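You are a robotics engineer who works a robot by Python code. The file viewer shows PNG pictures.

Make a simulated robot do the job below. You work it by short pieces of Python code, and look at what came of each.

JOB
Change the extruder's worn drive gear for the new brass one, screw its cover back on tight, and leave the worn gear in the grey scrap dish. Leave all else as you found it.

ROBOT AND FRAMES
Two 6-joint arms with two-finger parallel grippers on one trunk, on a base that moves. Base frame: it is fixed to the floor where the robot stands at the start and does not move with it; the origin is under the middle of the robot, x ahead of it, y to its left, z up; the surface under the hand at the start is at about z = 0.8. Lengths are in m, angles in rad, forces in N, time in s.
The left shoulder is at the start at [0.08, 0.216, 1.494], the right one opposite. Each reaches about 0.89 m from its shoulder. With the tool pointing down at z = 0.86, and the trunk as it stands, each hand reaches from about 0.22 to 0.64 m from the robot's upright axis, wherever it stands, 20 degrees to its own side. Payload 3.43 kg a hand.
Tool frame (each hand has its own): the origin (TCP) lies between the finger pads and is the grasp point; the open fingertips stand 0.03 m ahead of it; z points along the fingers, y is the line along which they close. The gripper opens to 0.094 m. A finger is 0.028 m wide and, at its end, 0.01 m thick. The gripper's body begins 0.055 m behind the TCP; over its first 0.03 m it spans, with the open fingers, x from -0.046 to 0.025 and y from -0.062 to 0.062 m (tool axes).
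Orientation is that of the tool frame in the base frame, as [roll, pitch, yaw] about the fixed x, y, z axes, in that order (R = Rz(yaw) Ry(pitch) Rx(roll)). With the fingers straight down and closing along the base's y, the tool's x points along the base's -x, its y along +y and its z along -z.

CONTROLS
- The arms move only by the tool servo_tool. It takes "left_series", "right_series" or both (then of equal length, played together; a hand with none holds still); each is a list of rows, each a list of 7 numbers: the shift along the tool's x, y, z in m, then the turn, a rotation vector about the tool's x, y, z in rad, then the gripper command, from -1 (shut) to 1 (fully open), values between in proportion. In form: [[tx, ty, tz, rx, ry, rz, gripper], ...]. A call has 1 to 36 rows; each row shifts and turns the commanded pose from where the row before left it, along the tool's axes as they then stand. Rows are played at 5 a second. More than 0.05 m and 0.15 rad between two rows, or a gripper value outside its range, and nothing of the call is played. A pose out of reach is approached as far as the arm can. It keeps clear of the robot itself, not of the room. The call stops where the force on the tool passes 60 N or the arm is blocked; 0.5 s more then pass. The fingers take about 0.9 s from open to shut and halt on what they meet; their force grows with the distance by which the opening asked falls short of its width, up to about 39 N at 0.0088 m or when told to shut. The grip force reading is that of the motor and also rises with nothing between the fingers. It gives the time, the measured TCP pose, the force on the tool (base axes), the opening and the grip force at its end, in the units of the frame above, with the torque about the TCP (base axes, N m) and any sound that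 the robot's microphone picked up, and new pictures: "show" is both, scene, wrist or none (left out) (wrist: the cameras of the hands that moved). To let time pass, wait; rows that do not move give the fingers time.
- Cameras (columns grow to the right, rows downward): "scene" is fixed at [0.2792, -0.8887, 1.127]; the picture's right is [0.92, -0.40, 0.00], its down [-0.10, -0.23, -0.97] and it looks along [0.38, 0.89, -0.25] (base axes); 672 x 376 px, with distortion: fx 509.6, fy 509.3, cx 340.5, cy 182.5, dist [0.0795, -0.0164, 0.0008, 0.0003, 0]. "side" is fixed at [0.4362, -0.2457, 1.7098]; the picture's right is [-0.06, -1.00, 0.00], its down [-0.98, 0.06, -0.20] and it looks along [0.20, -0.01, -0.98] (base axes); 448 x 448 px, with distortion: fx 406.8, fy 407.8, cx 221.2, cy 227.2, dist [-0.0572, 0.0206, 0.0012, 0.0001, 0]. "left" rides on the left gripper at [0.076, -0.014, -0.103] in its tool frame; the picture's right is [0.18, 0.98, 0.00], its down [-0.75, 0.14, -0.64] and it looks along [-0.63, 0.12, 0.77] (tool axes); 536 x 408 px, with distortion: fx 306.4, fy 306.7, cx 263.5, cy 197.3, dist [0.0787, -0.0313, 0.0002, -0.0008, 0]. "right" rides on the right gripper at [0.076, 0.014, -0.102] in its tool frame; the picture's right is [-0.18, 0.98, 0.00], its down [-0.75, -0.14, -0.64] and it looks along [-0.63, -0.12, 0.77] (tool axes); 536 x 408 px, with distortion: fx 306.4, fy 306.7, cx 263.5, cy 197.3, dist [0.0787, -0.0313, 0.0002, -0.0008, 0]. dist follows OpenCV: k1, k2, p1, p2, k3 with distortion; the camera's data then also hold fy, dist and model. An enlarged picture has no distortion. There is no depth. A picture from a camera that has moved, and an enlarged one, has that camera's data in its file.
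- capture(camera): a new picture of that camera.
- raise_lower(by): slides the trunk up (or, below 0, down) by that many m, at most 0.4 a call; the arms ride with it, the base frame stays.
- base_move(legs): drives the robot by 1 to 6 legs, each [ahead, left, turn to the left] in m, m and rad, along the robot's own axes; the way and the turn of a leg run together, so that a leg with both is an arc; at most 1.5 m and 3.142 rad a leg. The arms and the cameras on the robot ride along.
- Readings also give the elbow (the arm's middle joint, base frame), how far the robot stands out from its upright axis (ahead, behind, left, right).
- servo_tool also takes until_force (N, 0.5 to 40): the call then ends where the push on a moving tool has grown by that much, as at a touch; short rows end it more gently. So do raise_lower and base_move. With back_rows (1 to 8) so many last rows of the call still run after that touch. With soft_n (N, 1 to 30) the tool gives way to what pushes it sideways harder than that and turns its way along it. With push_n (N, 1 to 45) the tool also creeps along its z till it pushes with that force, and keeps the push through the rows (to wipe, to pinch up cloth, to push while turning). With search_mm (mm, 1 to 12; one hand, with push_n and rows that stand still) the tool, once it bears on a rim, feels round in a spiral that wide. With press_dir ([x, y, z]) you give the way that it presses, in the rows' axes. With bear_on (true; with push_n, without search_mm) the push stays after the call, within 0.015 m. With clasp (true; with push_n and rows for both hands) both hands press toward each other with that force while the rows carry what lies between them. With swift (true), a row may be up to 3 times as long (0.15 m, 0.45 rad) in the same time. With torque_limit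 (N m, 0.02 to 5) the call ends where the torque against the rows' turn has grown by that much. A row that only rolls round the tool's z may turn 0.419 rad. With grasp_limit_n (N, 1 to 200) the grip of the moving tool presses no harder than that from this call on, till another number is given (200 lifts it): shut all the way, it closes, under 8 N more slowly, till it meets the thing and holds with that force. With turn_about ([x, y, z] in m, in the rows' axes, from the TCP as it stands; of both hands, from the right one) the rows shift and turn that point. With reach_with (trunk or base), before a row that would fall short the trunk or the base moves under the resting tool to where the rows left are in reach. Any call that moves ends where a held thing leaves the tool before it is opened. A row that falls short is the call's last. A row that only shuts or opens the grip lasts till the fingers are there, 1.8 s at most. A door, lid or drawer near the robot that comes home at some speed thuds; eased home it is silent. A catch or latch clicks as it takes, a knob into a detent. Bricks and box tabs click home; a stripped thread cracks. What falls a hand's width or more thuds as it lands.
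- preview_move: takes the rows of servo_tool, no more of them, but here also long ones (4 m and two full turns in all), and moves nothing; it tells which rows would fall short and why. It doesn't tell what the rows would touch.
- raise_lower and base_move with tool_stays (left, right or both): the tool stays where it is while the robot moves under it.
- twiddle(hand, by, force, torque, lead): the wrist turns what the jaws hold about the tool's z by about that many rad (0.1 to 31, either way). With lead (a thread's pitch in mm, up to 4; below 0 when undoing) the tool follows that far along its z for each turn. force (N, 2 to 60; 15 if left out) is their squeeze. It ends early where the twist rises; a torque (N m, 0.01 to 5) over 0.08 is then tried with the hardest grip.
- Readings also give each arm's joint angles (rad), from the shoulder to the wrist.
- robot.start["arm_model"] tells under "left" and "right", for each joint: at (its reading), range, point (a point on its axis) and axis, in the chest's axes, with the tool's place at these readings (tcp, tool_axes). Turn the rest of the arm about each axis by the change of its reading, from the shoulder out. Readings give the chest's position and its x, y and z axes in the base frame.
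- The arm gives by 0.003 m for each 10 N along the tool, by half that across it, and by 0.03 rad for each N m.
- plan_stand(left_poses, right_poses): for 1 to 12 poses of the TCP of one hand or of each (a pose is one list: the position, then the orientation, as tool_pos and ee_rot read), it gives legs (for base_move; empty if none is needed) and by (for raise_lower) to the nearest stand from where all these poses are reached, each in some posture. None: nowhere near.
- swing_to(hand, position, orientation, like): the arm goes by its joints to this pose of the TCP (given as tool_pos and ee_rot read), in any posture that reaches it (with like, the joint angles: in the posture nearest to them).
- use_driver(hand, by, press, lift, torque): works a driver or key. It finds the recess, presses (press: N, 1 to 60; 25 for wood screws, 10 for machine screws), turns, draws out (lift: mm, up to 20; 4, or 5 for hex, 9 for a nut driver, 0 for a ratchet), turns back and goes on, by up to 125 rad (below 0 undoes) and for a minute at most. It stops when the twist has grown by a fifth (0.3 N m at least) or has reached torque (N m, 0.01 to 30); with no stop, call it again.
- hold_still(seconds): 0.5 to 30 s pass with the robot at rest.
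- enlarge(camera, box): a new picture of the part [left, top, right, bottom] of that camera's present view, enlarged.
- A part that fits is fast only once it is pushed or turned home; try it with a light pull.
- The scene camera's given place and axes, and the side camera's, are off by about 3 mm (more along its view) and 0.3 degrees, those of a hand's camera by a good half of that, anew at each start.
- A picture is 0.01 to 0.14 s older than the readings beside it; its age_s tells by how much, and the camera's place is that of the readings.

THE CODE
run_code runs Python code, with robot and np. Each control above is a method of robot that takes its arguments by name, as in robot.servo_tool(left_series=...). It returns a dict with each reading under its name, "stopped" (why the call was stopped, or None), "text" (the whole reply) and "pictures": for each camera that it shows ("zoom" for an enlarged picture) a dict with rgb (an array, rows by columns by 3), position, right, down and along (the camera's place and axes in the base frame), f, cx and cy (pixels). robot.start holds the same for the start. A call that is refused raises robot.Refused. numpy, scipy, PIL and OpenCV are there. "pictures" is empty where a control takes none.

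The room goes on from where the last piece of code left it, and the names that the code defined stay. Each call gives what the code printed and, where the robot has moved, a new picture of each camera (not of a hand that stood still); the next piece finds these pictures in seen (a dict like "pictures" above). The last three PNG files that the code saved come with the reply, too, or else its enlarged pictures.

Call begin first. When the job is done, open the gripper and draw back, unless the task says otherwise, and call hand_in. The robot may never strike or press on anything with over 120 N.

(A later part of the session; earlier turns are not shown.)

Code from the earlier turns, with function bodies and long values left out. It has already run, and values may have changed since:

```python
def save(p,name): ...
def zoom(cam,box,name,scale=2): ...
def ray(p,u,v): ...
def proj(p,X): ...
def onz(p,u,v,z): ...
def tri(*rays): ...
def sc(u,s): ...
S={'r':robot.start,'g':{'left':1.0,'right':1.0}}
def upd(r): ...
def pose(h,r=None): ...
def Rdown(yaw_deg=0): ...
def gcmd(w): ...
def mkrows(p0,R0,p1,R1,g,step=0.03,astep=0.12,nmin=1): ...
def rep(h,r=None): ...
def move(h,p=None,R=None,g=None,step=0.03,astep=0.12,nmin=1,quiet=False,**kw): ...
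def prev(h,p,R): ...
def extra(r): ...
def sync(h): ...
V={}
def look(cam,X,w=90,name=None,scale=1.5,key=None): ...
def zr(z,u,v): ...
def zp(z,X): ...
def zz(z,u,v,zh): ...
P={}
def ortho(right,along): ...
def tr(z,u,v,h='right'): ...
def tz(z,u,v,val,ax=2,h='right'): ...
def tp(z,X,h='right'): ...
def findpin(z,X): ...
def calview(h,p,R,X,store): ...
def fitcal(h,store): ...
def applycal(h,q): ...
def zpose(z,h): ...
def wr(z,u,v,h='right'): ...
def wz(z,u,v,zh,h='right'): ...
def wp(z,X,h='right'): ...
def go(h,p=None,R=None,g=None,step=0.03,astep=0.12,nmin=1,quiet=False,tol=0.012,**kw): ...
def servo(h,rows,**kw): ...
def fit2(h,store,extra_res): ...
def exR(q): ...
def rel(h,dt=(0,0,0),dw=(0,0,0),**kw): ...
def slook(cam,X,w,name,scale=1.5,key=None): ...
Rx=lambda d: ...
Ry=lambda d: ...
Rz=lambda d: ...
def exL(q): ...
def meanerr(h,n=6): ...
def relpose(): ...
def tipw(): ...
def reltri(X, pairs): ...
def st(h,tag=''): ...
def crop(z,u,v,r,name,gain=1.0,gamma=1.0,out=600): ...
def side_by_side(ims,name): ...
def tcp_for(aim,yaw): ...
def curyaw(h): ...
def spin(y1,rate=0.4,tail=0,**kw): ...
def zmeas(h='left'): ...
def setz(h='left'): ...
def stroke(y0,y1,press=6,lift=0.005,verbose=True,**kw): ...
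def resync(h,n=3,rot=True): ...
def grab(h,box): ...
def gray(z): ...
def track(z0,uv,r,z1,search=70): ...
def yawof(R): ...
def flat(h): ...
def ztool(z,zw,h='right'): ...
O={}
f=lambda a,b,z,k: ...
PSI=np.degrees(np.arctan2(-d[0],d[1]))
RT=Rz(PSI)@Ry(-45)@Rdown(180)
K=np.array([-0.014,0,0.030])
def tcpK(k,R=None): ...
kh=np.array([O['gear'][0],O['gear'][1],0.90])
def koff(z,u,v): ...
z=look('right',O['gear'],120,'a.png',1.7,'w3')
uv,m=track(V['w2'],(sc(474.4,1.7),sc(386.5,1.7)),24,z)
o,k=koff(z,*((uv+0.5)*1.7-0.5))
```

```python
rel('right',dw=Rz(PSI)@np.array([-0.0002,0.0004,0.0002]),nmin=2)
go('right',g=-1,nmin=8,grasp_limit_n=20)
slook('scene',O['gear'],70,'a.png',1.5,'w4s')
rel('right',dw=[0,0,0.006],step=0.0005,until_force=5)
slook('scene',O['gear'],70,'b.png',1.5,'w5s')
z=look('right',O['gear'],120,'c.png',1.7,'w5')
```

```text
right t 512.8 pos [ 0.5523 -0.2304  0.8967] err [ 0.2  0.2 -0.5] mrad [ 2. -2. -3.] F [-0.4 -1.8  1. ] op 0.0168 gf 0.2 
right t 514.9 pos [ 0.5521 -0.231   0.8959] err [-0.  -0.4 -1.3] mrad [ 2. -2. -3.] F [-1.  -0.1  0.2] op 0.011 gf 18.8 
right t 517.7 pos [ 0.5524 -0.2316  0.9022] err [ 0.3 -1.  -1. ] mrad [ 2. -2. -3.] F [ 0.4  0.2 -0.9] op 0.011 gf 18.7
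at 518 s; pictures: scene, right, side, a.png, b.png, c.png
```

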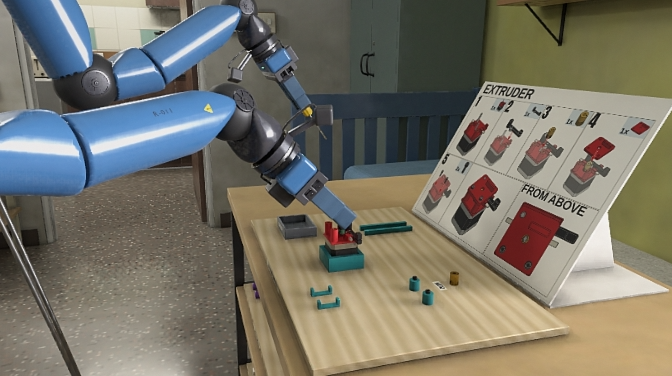

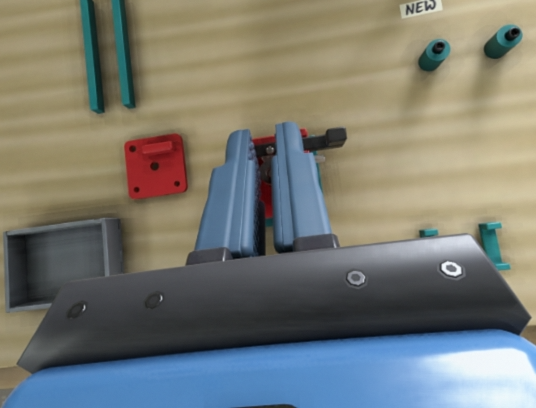

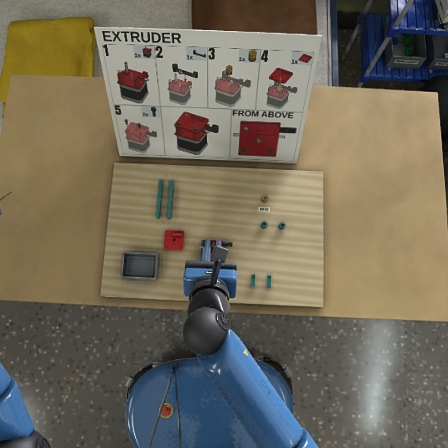

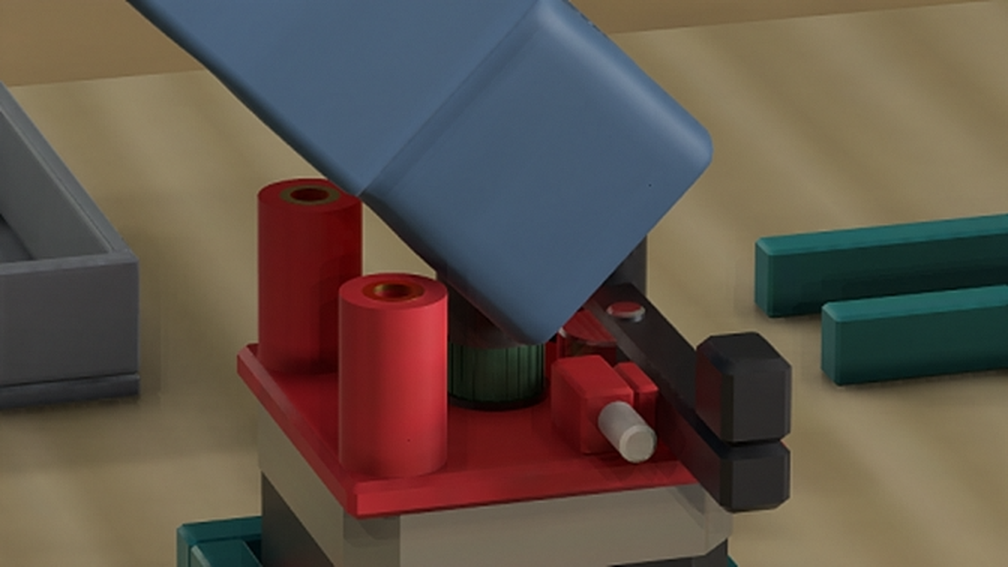

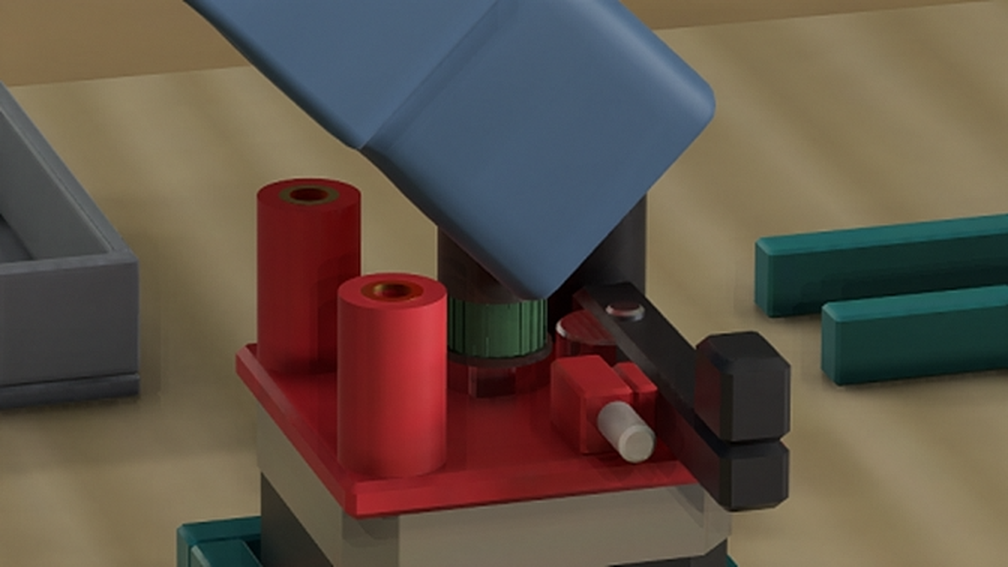

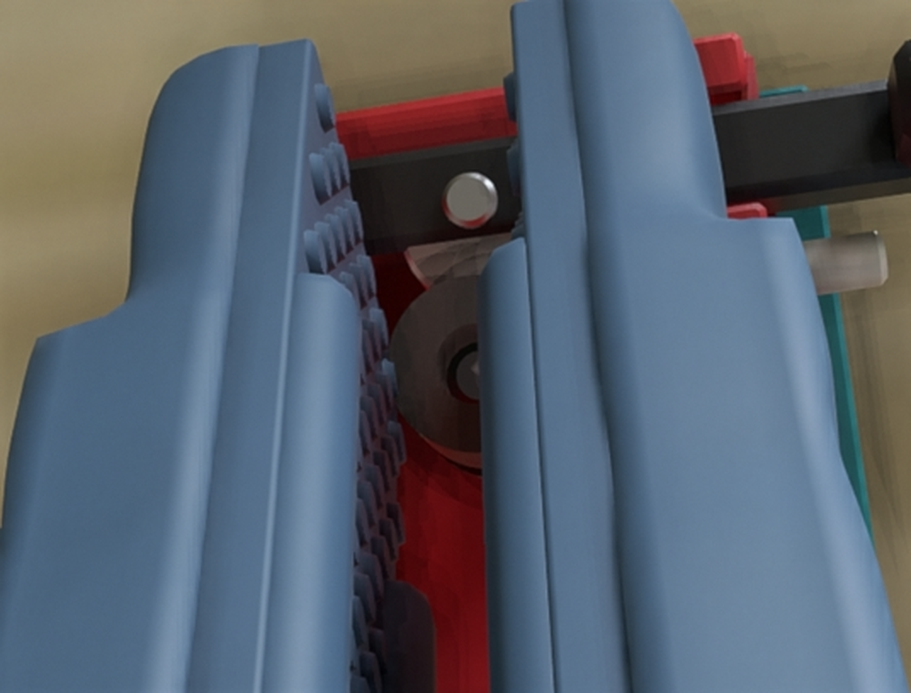

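```python
rel('right',dw=[0,0,0.016],step=0.0007,until_force=5)
rel('right',dw=[0,0,0.02],step=0.005)
slook('scene',O['gear']+[0,0,0.012],100,'a.png',1.5,'w6s')
z=slook('side',[0.532,-0.085,0.83],70,'b.png',1.5,'dish')
z=look('right',[0.535,-0.083,0.826],220,'c.png',1.7,'dishr')
```

```text
right t 522.7 pos [ 0.5526 -0.231   0.9174] err [ 0.5 -0.4 -1.8] mrad [ 2. -2. -3.] F [ 0.2  0.3 -0.9] op 0.011 gf 18.5 
right t 524.2 pos [ 0.5524 -0.2313  0.9383] err [ 0.3 -0.7 -0.9] mrad [ 2. -2. -3.] F [ 0.8 -0.6  0. ] op 0.011 gf 17.9
at 524 s; pictures: scene, right, side, a.png, b.png, c.png
```

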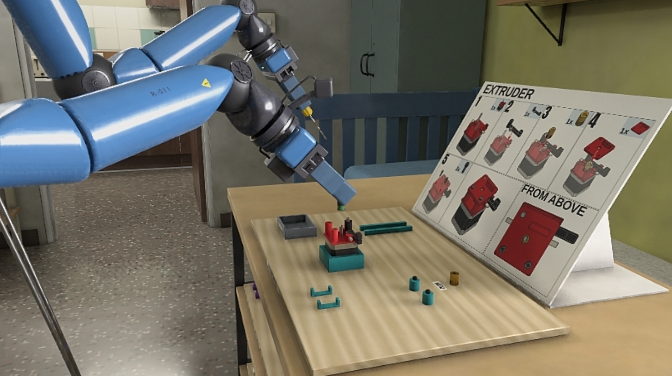

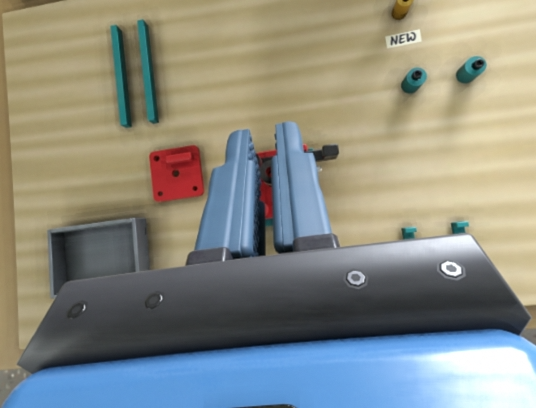

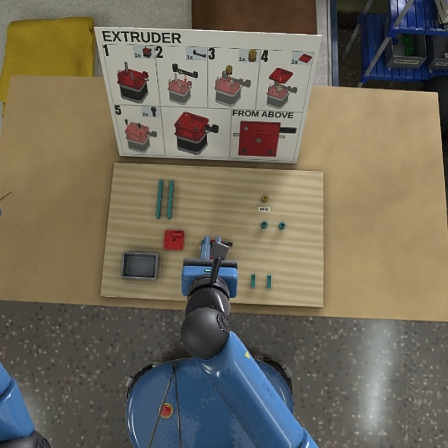

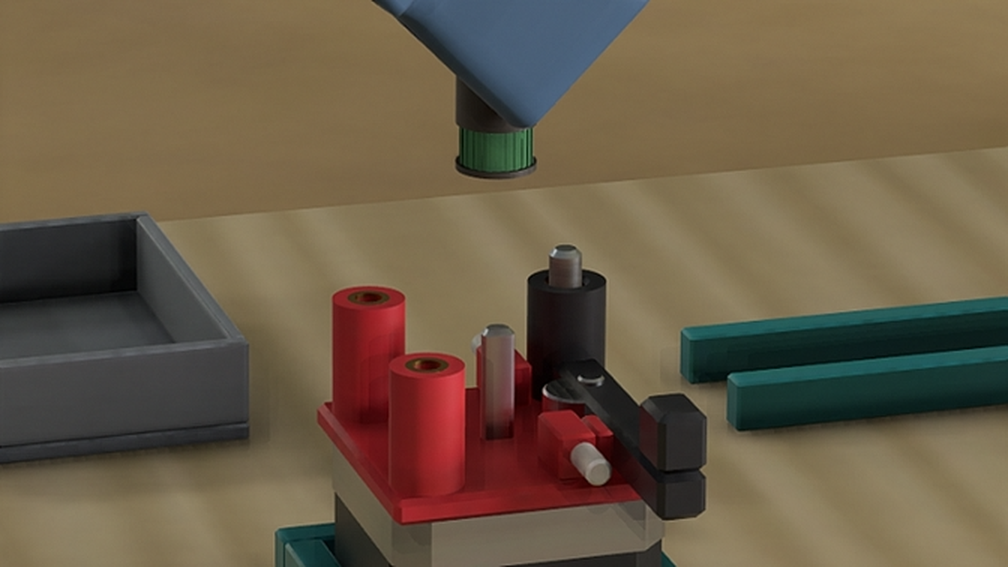

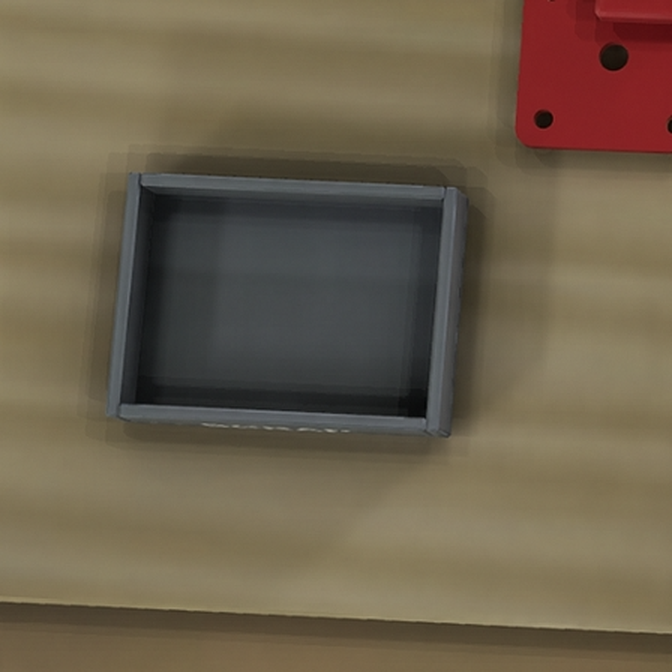

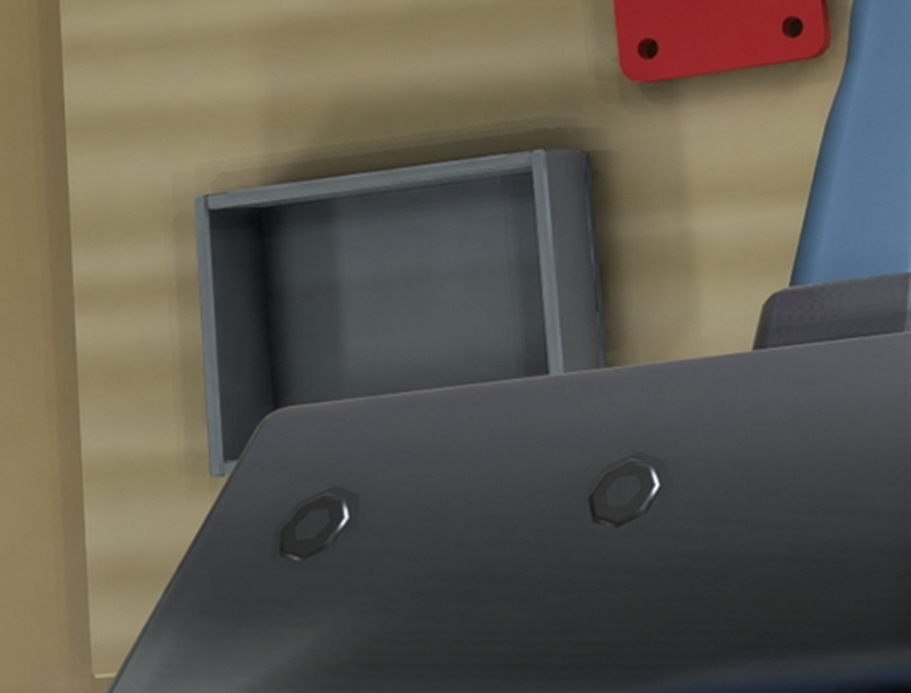

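```python
a=wz('dishr',196,197,0.83);b=wz('dishr',545,150,0.83);c=wz('dishr',211,474,0.83);print(a,b,c,(b+c)/2, zz('dish',283,303,0.835))
DISH=(b+c)/2
prev('right',tcpK([DISH[0],DISH[1],0.826]),RT)
go('right',tcpK([DISH[0],DISH[1],0.908]),step=0.015)
go('right',tcpK([DISH[0],DISH[1],0.845]),step=0.01)
slook('scene',DISH,100,'a.png',1.5)
go('right',tcpK([DISH[0],DISH[1],0.821]),step=0.0008,until_force=2.0)
slook('scene',DISH,100,'b.png',1.5)
print(pose('right')[0]+pose('right')[1]@K)
```

```text
[ 0.5787 -0.0387  0.83  ] [ 0.5706 -0.1126  0.83  ] [ 0.525  -0.0328  0.83  ] [ 0.5478 -0.0727  0.83  ] [ 0.54   -0.0748  0.835 ]
every row is in reach
right t 526.8 pos [ 0.5366 -0.0737  0.9367] err [ 0.1 -2.1 -2.4] mrad [ 2. -2. -1.] F [ 0.9 -0.1  1.3] op 0.011 gf 18.1 
right t 528.5 pos [ 0.536  -0.0736  0.8734] err [-0.5 -2.  -2.7] mrad [ 2. -2. -3.] F [ 0.1 -0.1 -0.2] op 0.011 gf 19.2 
right t 535.0 pos [ 0.5375 -0.0729  0.8566] err [ 1.  -1.3  4.5] mrad [ 2. -2. -3.] F [-0.1  0.9  1.2] op 0.011 gf 18.7 stopped in row 30 (right hand): the force on the tool changed by as much as was asked; the commanded pose now lies on the row's line, as far along as the tool got
[ 0.5488 -0.074   0.8255]
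at 535 s; pictures: scene, right, side, a.png, b.png
```

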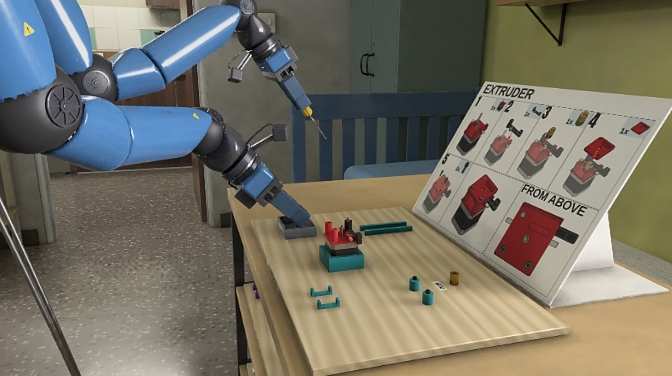

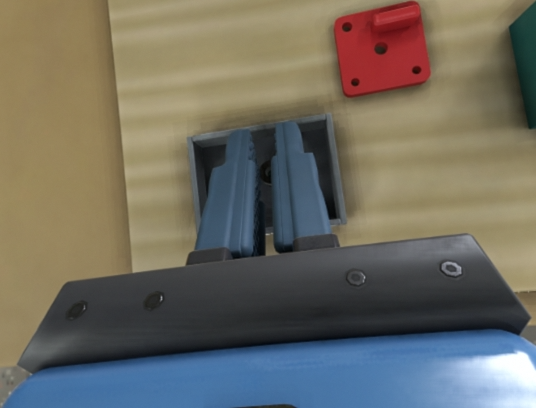

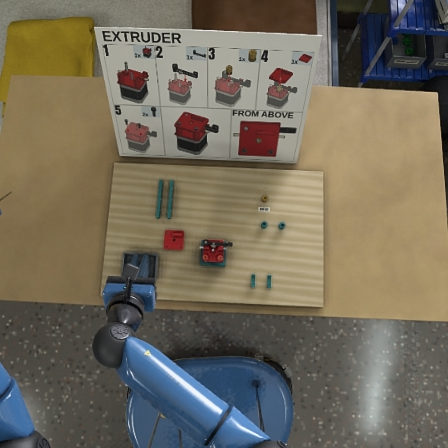

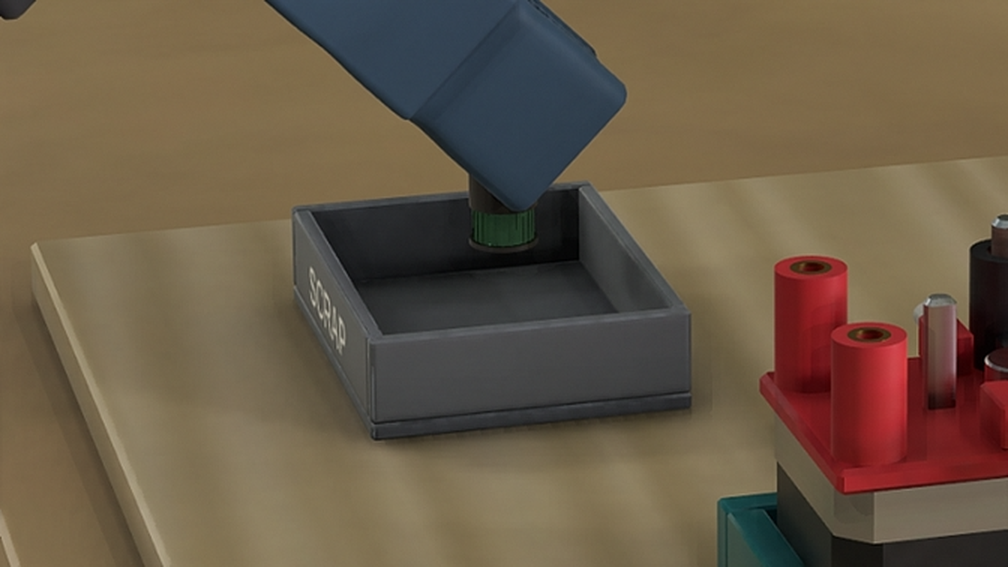

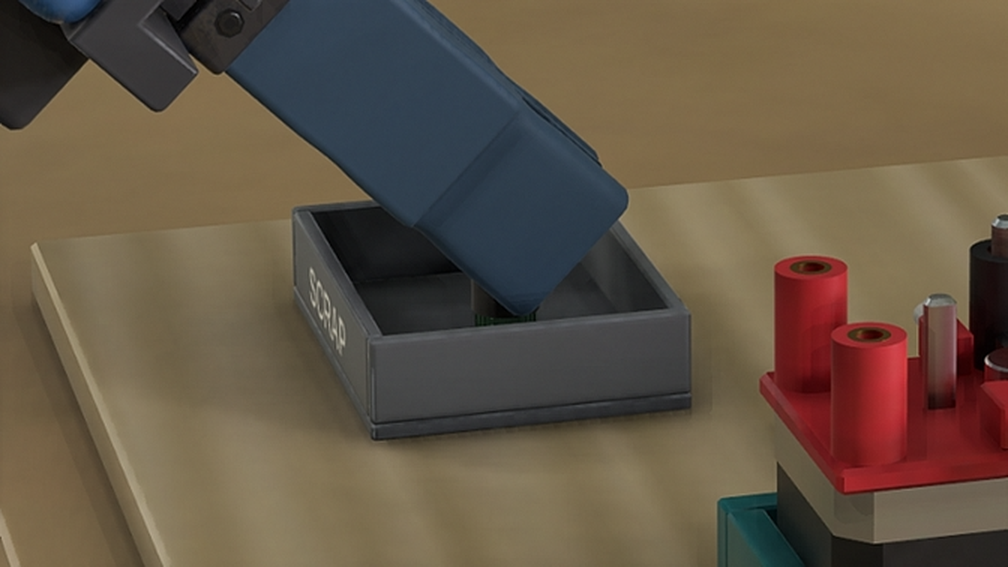

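```python
go('right',g=gcmd(0.022),nmin=6)
rel('right',dw=[0,0,0.02],step=0.004,quiet=True)
rel('right',dw=[0,0,0.07],quiet=True)
slook('scene',DISH,100,'a.png',1.5)
go('right',tcpK([O['gear'][0],O['gear'][1],0.91]),g=gcmd(0.05),quiet=True)
go('right',tcpK([O['gear'][0]-0.005,O['gear'][1],0.888]),step=0.005)
look('right',O['gear'],110,'b.png',1.7,'sh1')
RN=Rz(42)@Ry(-45)@Rdown(180)
NG=P['NG'].copy();NG[2]=0.828
go('right',tcpK([O['gear'][0],O['gear'][1],0.92]),quiet=True)
prev('right',tcpK([NG[0],NG[1],0.90],RN),RN)
go('right',tcpK([NG[0],NG[1],0.90],RN),RN)
go('right',tcpK([NG[0],NG[1],0.84],RN),RN,step=0.01)
look('right',NG,90,'c.png',1.7,'n1')
```

```text
right t 536.5 pos [ 0.5376 -0.0725  0.8546] err [ 1.1 -0.9 -2. ] mrad [ 2. -2. -3.] F [-0.2 -0.5  0.4] op 0.0219 gf 0.0 
right t 542.1 pos [ 0.546  -0.2331  0.9191] err [-1.1 -0.7 -0. ] mrad [ 2. -1. -1.] F [ 0.1 -0.2 -0.2] op 0.05 gf 0.1 
right hand would fall short: row 2, 3 (row 2: joint 6 at its end (1 is at the shoulder); short by 0.061 m and 0.279 rad; another posture of the arm reaches the last pose; with reach_with the robot looks for a place from which the rows are in reach)
right t 544.0 pos [ 0.5918 -0.2763  0.9434] err [-80.8  87.5  12.3] mrad [   2.   -1. -563.] F [-0.8  0.2  0.3] op 0.05 gf 0.1 right hand out of reach, approached as far as the arm can: row 3 (row 3: joint 6 at its end (1 is at the shoulder); short by 0.019 m and 0.087 rad)
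Traceback (most recent call last):
  File "code68", line 13, in <module>
    go('right',tcpK([NG[0],NG[1],0.90],RN),RN)
    ~~^^^^^^^^^^^^^^^^^^^^^^^^^^^^^^^^^^^^^^^^
  File "code17", line 17, in go
    if bad and not kw.get('until_force') and not kw.get('push_n'): raise RuntimeError('fell short')
                                                                   ^^^^^^^^^^^^^^^^^^^^^^^^^^^^^^^^
RuntimeError: fell short
at 544 s; pictures: scene, right, side, a.png, b.png
```

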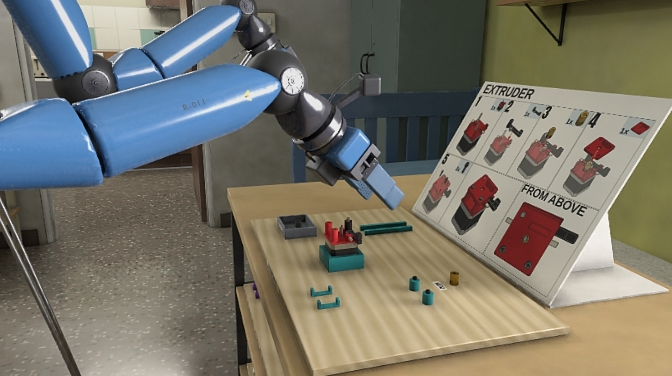

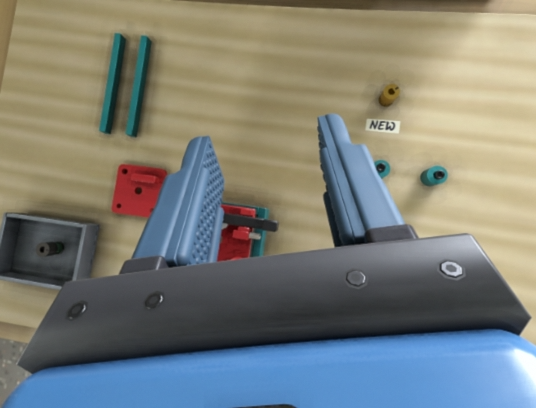

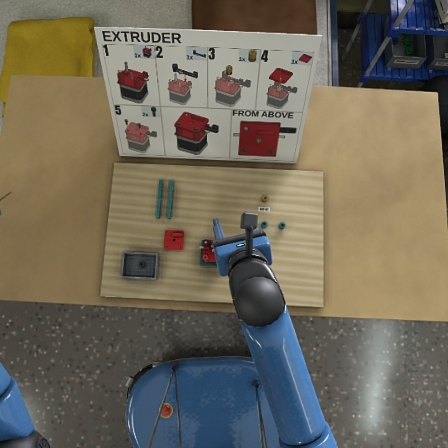

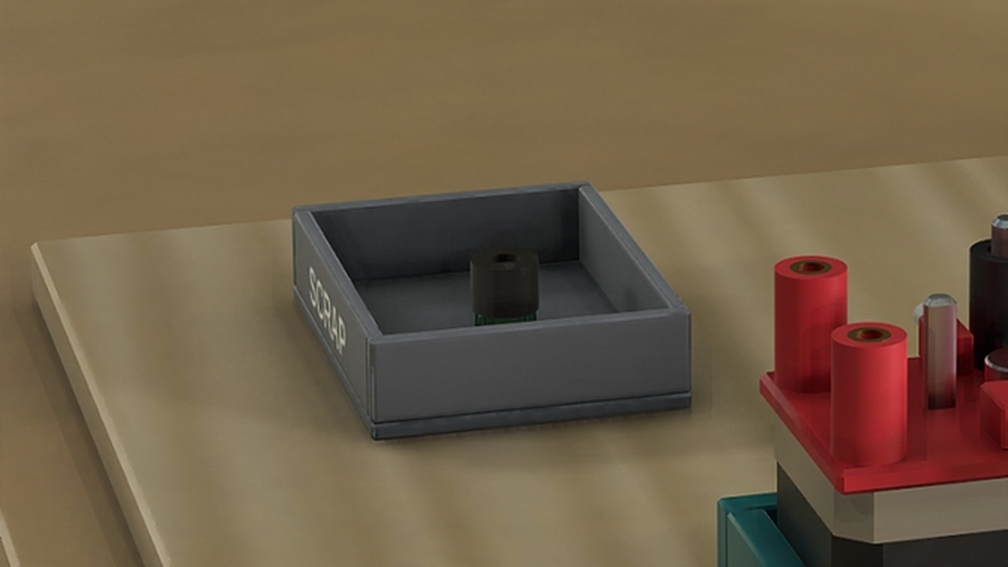

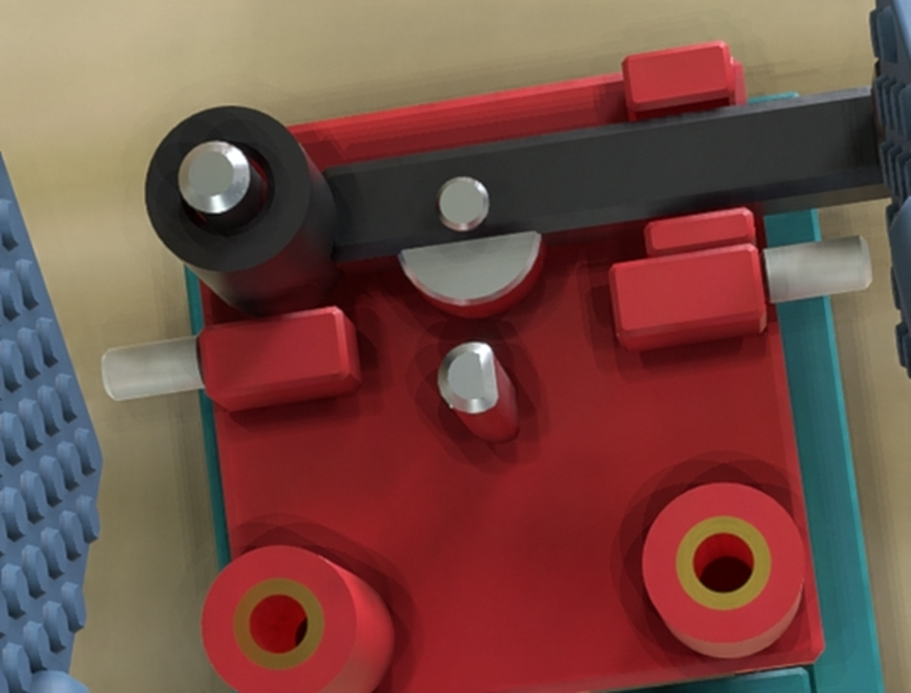

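```python
def ang(a,b): d=b-a; return np.degrees(np.arctan2(d[1],d[0]))
print('shaft flat dir',ang(wz('sh1',498,401,0.871),wz('sh1',490,343,0.871)))
print('shaft',wz('sh1',469,378,0.8718),'pin',wz('sh1',214,177,0.8778),'postR',wz('sh1',723,563,0.8735),'postL',wz('sh1',279,623,0.8735))
RN=Rz(-18)@Ry(-45)@Rdown(180)
prev('right',tcpK([NG[0],NG[1],0.91],RN),RN)
go('right',tcpK([0.62,-0.29,0.915],RN),RN)
go('right',tcpK([NG[0],NG[1],0.90],RN),RN)
go('right',tcpK([NG[0]-0.012,NG[1],0.845],RN),RN,step=0.01)
look('right',NG,60,'c.png',1.7,'n1')
slook('scene',NG,50,'b.png',1.5,'n1s')
```

```text
shaft flat dir -5.591690052020201
shaft [ 0.5631 -0.2323  0.8718] pin [ 0.5798 -0.219   0.8778] postR [ 0.5462 -0.2461  0.8735] postL [ 0.5495 -0.2158  0.8735]
every row is in reach
right t 545.3 pos [ 0.6082 -0.2868  0.9461] err [-1.  -0.3 -0. ] mrad [-2. -7. -5.] F [ 0.3 -0.8  0.1] op 0.05 gf 0.0 
right t 547.1 pos [ 0.6687 -0.3515  0.933 ] err [-1.6  1.3  1.9] mrad [-1. -7. -2.] F [-0.7  0.4 -0.3] op 0.05 gf 0.1 
right t 549.5 pos [ 0.6579 -0.3531  0.8787] err [-0.4 -0.3  2.6] mrad [-1. -7. -2.] F [-0.3 -0.1 -0.3] op 0.05 gf 0.0
at 550 s; pictures: scene, right, side, c.png, b.png
```

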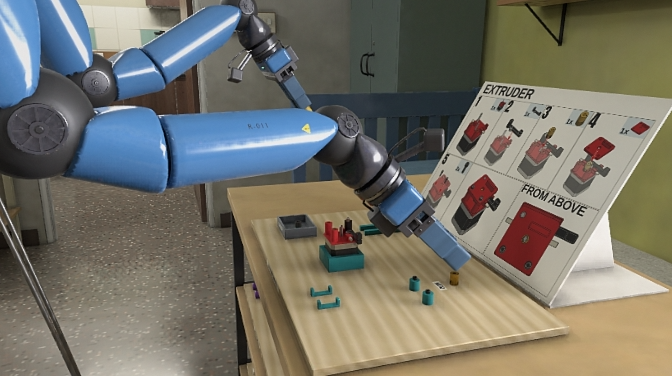

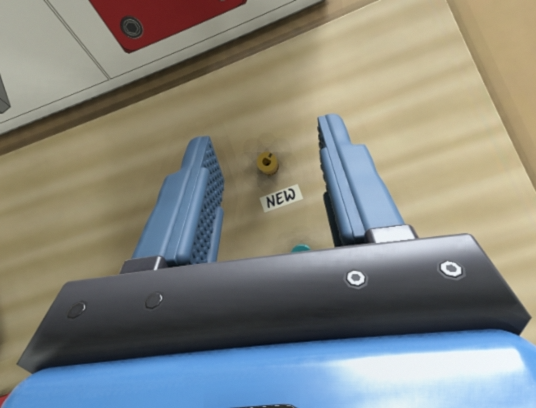

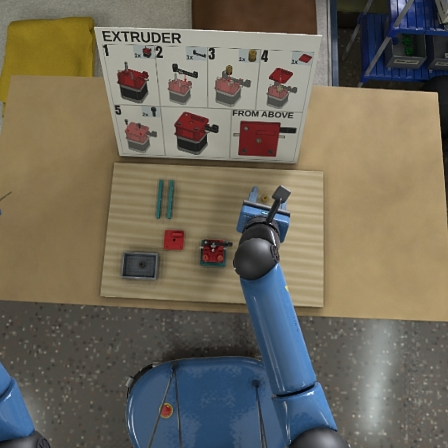

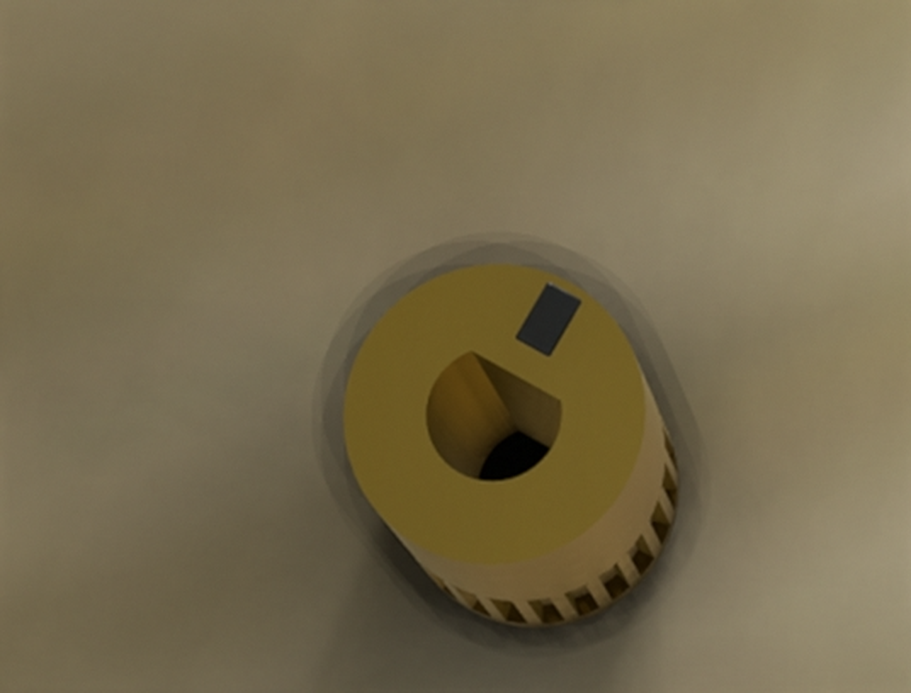

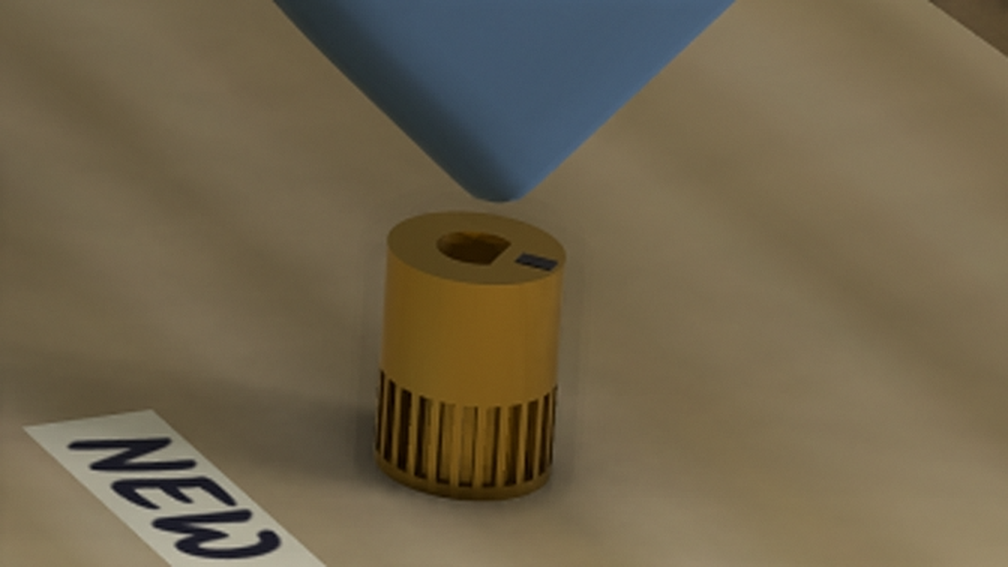

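```python
w=lambda u,v: wz('n1',u,v,0.828)
cN=w(495,414);print('centre',cN,'mark dir',ang(cN,w(549,320)),'flat normal',ang(w(561,401),w(473,351))-90,'dia',np.linalg.norm(w(344,416)-w(645,412))*1000,'bore',np.linalg.norm(w(426,415)-w(562,413))*1000)
FN=(ang(cN,w(549,320))+ang(w(561,401),w(473,351))-90)/2
FS=PSI-90
YI=PSI-135; YP=YI-(FS-FN); print(FN,FS,YI,YP)
NG=cN
go('right',tcpK([NG[0]-0.012,NG[1],0.885],RN),RN,step=0.015,quiet=True)
go('right',[0.665,-0.356,0.92],Rdown(162),quiet=True)
go('right',[0.665,-0.356,0.91],Rdown(40),astep=0.15,quiet=True)
prev('right',[NG[0],NG[1],0.85],Rdown(YP))
go('right',[NG[0],NG[1],0.89],Rdown(YP),astep=0.15,g=gcmd(0.024))
go('right',[NG[0],NG[1],0.866],step=0.004,until_force=3)
look('right',NG,90,'c.png',1.7,'n2')
slook('scene',NG,70,'b.png',1.5,'n2s')
```

```text
centre [ 0.6811 -0.3563  0.828 ] mark dir -55.695876774104526 flat normal -56.61993315220365 dia 11.751124840638909 bore 5.309457124473557
-56.15790496315409 -95.66957831412996 -140.66957831412995 -101.15790496315407
every row is in reach
right t 559.5 pos [ 0.6813 -0.3565  0.8911] err [ 0.2 -0.2  1.1] mrad [-6.  2. -2.] F [-0.2 -0.5  0.2] op 0.0237 gf 0.0 
right t 561.4 pos [ 0.6811 -0.3579  0.8693] err [ 0.  -1.6  3.3] mrad [-5.  0.  1.] F [ 0.1  0.  -0.7] op 0.0237 gf 0.1
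at 561 s; pictures: scene, right, side, c.png, b.png
```

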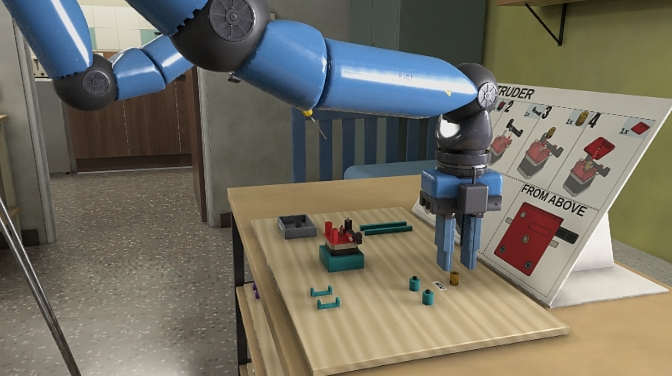

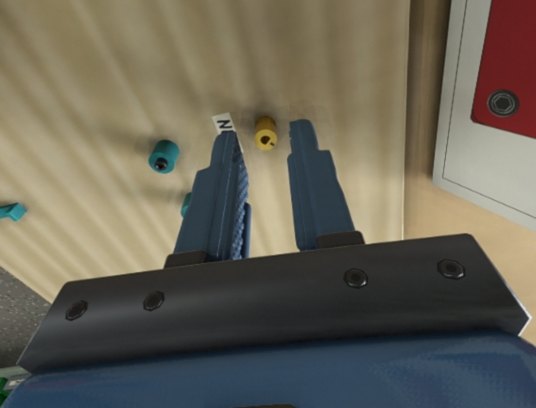

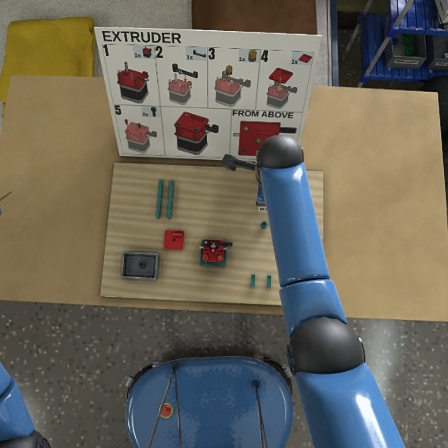

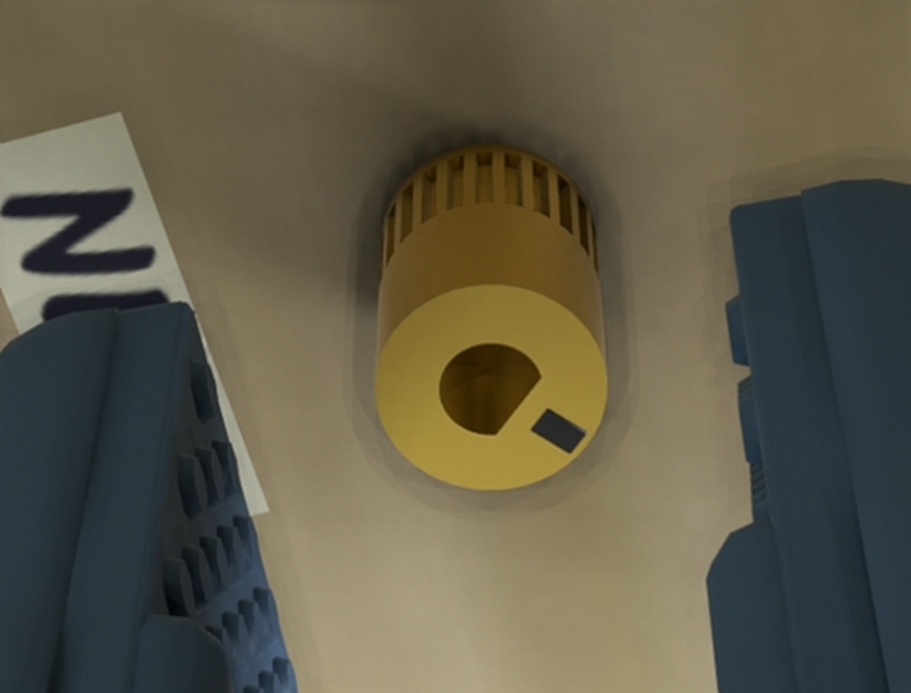

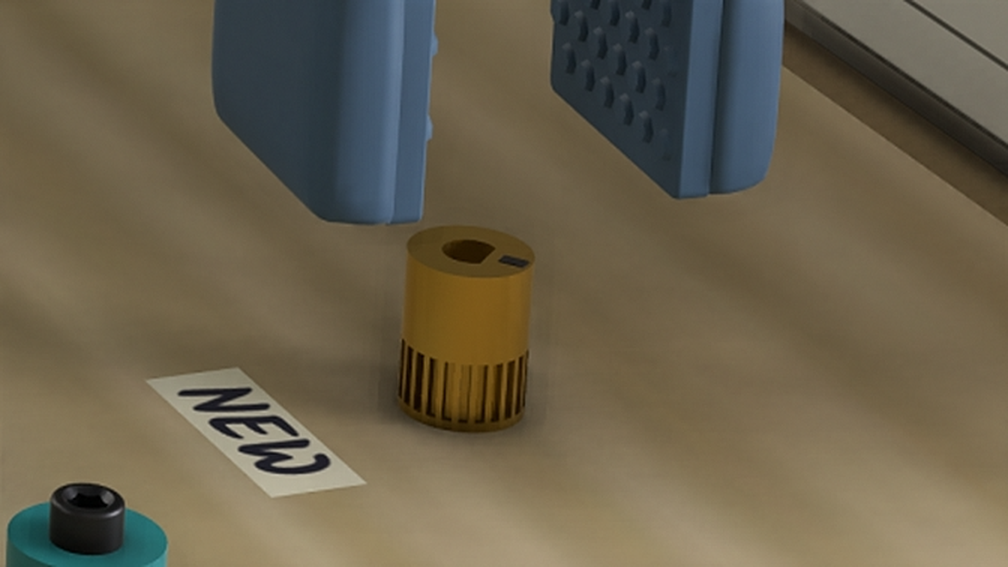

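```python
z=V['n2'];zt=ztool(z,0.828);o=tz(z,491,389,zt);print(o*1000,'dia',np.linalg.norm(tz(z,375,390,zt)-tz(z,607,386,zt))*1000)
def tang(a,b): return np.degrees(np.arctan2((b-a)[1],(b-a)[0]))
print('mark in tool',tang(o,tz(z,558.5,431,zt)),'flat',tang(tz(z,496,435,zt),tz(z,542,377,zt))+90)
zc=zpose(z,'right')[0][2]
rel('right',dt=[o[0],o[1],0],g=gcmd(0.019),nmin=3)
rel('right',dw=[0,0,0.852-zc],step=0.0015,until_force=2.5)
z=look('right',NG,90,'a.png',1.7,'n3')
slook('scene',NG,70,'b.png',1.5,'n3s')
```

```text
[ 0.6687 -0.554  40.2411] dia 11.797519589724606
mark in tool 135.49482242848316 flat 135.2396516524263
right t 562.4 pos [ 0.6801 -0.3566  0.8679] err [-0.6 -1.1  1.9] mrad [-5.  0.  1.] F [-0.2 -0.6 -0.6] op 0.0185 gf 0.1 
right t 564.9 pos [ 0.6803 -0.3554  0.85  ] err [-0.4  0.1  0.2] mrad [-5.  0.  1.] F [-0.5 -0.4 -0.2] op 0.0185 gf 0.0
at 565 s; pictures: scene, right, side, a.png, b.png
```

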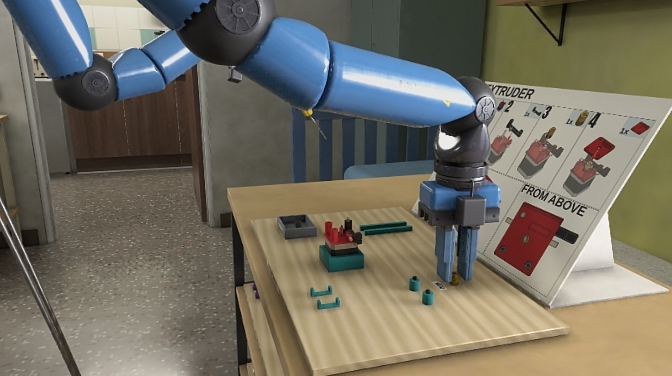

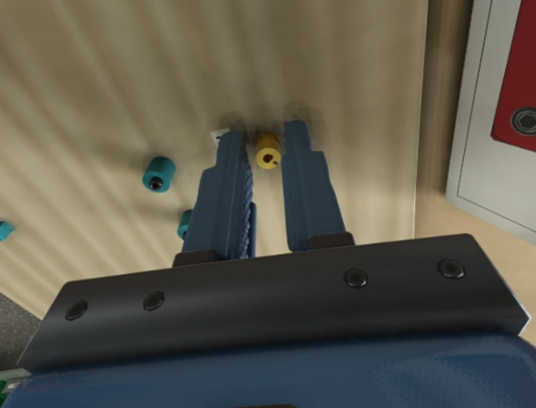

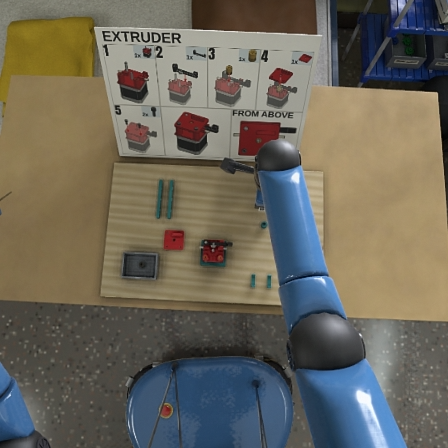

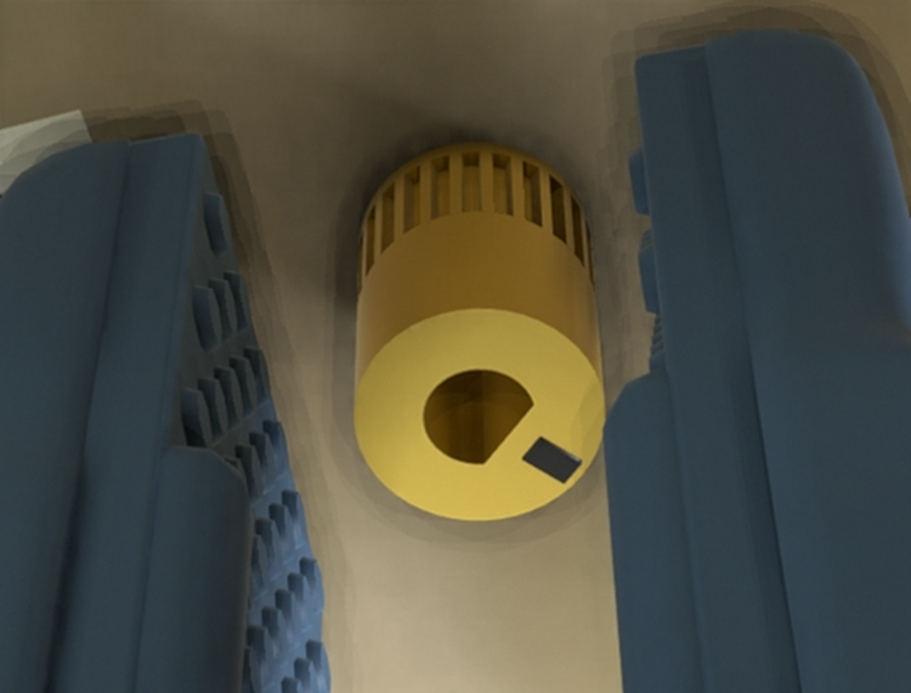

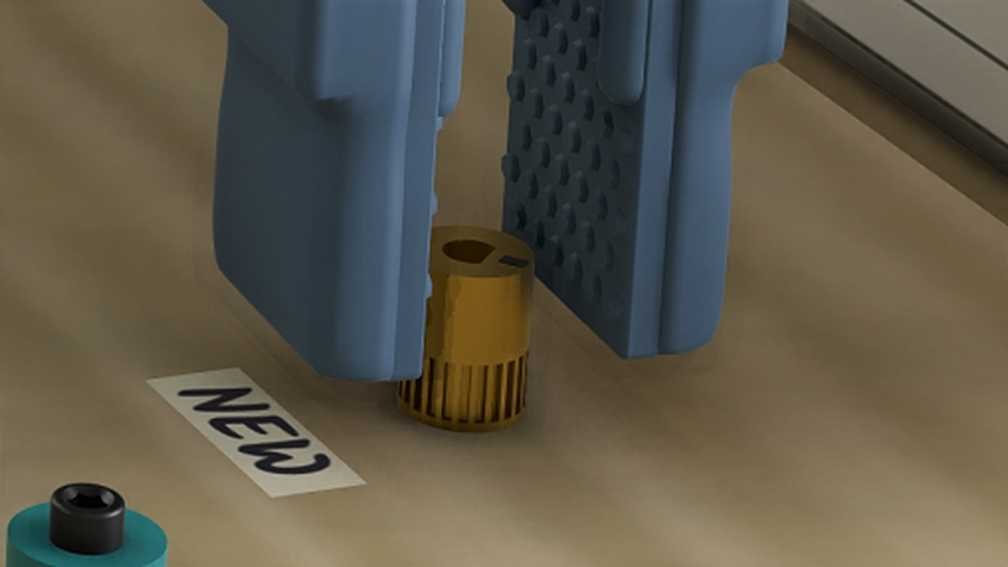

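```python
z=V['n3'];zt=ztool(z,0.828);o=tz(z,479.5,416,zt);print(o*1000,'dia',np.linalg.norm(tz(z,354,418,zt)-tz(z,604,412,zt))*1000)
if abs(o[1])>0.0004: rel('right',dt=[0,o[1]*0.7,0],nmin=2)
go('right',g=-1,nmin=10,grasp_limit_n=6)
go('right',g=-1,nmin=4,grasp_limit_n=25)
z=look('right',NG,90,'a.png',1.7,'n4')
rel('right',dw=[0,0,0.012],step=0.002)
z=look('right',NG+[0,0,0.012],90,'b.png',1.7,'n5')
slook('scene',NG+[0,0,0.005],70,'c.png',1.5,'n5s')
```

```text
[ 0.3003  0.662  22.8531] dia 11.658463051773031
right t 565.7 pos [ 0.6811 -0.3561  0.8496] err [-0.  -0.5 -0.2] mrad [-5.  3.  1.] F [ 0.3 -0.1 -0.1] op 0.0185 gf 0.1 
right t 568.6 pos [ 0.6817 -0.3561  0.8512] err [ 0.6 -0.5  1.4] mrad [2. 0. 1.] F [0.  0.  1.1] op 0.0115 gf 6.4 
right t 569.5 pos [ 0.6818 -0.356   0.8512] err [ 0.7 -0.4  1.4] mrad [2. 2. 1.] F [-0.2  0.4  0.8] op 0.0113 gf 23.0 
right t 571.1 pos [ 0.6805 -0.3567  0.8619] err [-0.6 -1.1  0.1] mrad [2. 0. 1.] F [-0.5 -0.3 -0.6] op 0.0113 gf 23.2
at 571 s; pictures: scene, right, side, a.png, b.png, c.png
```

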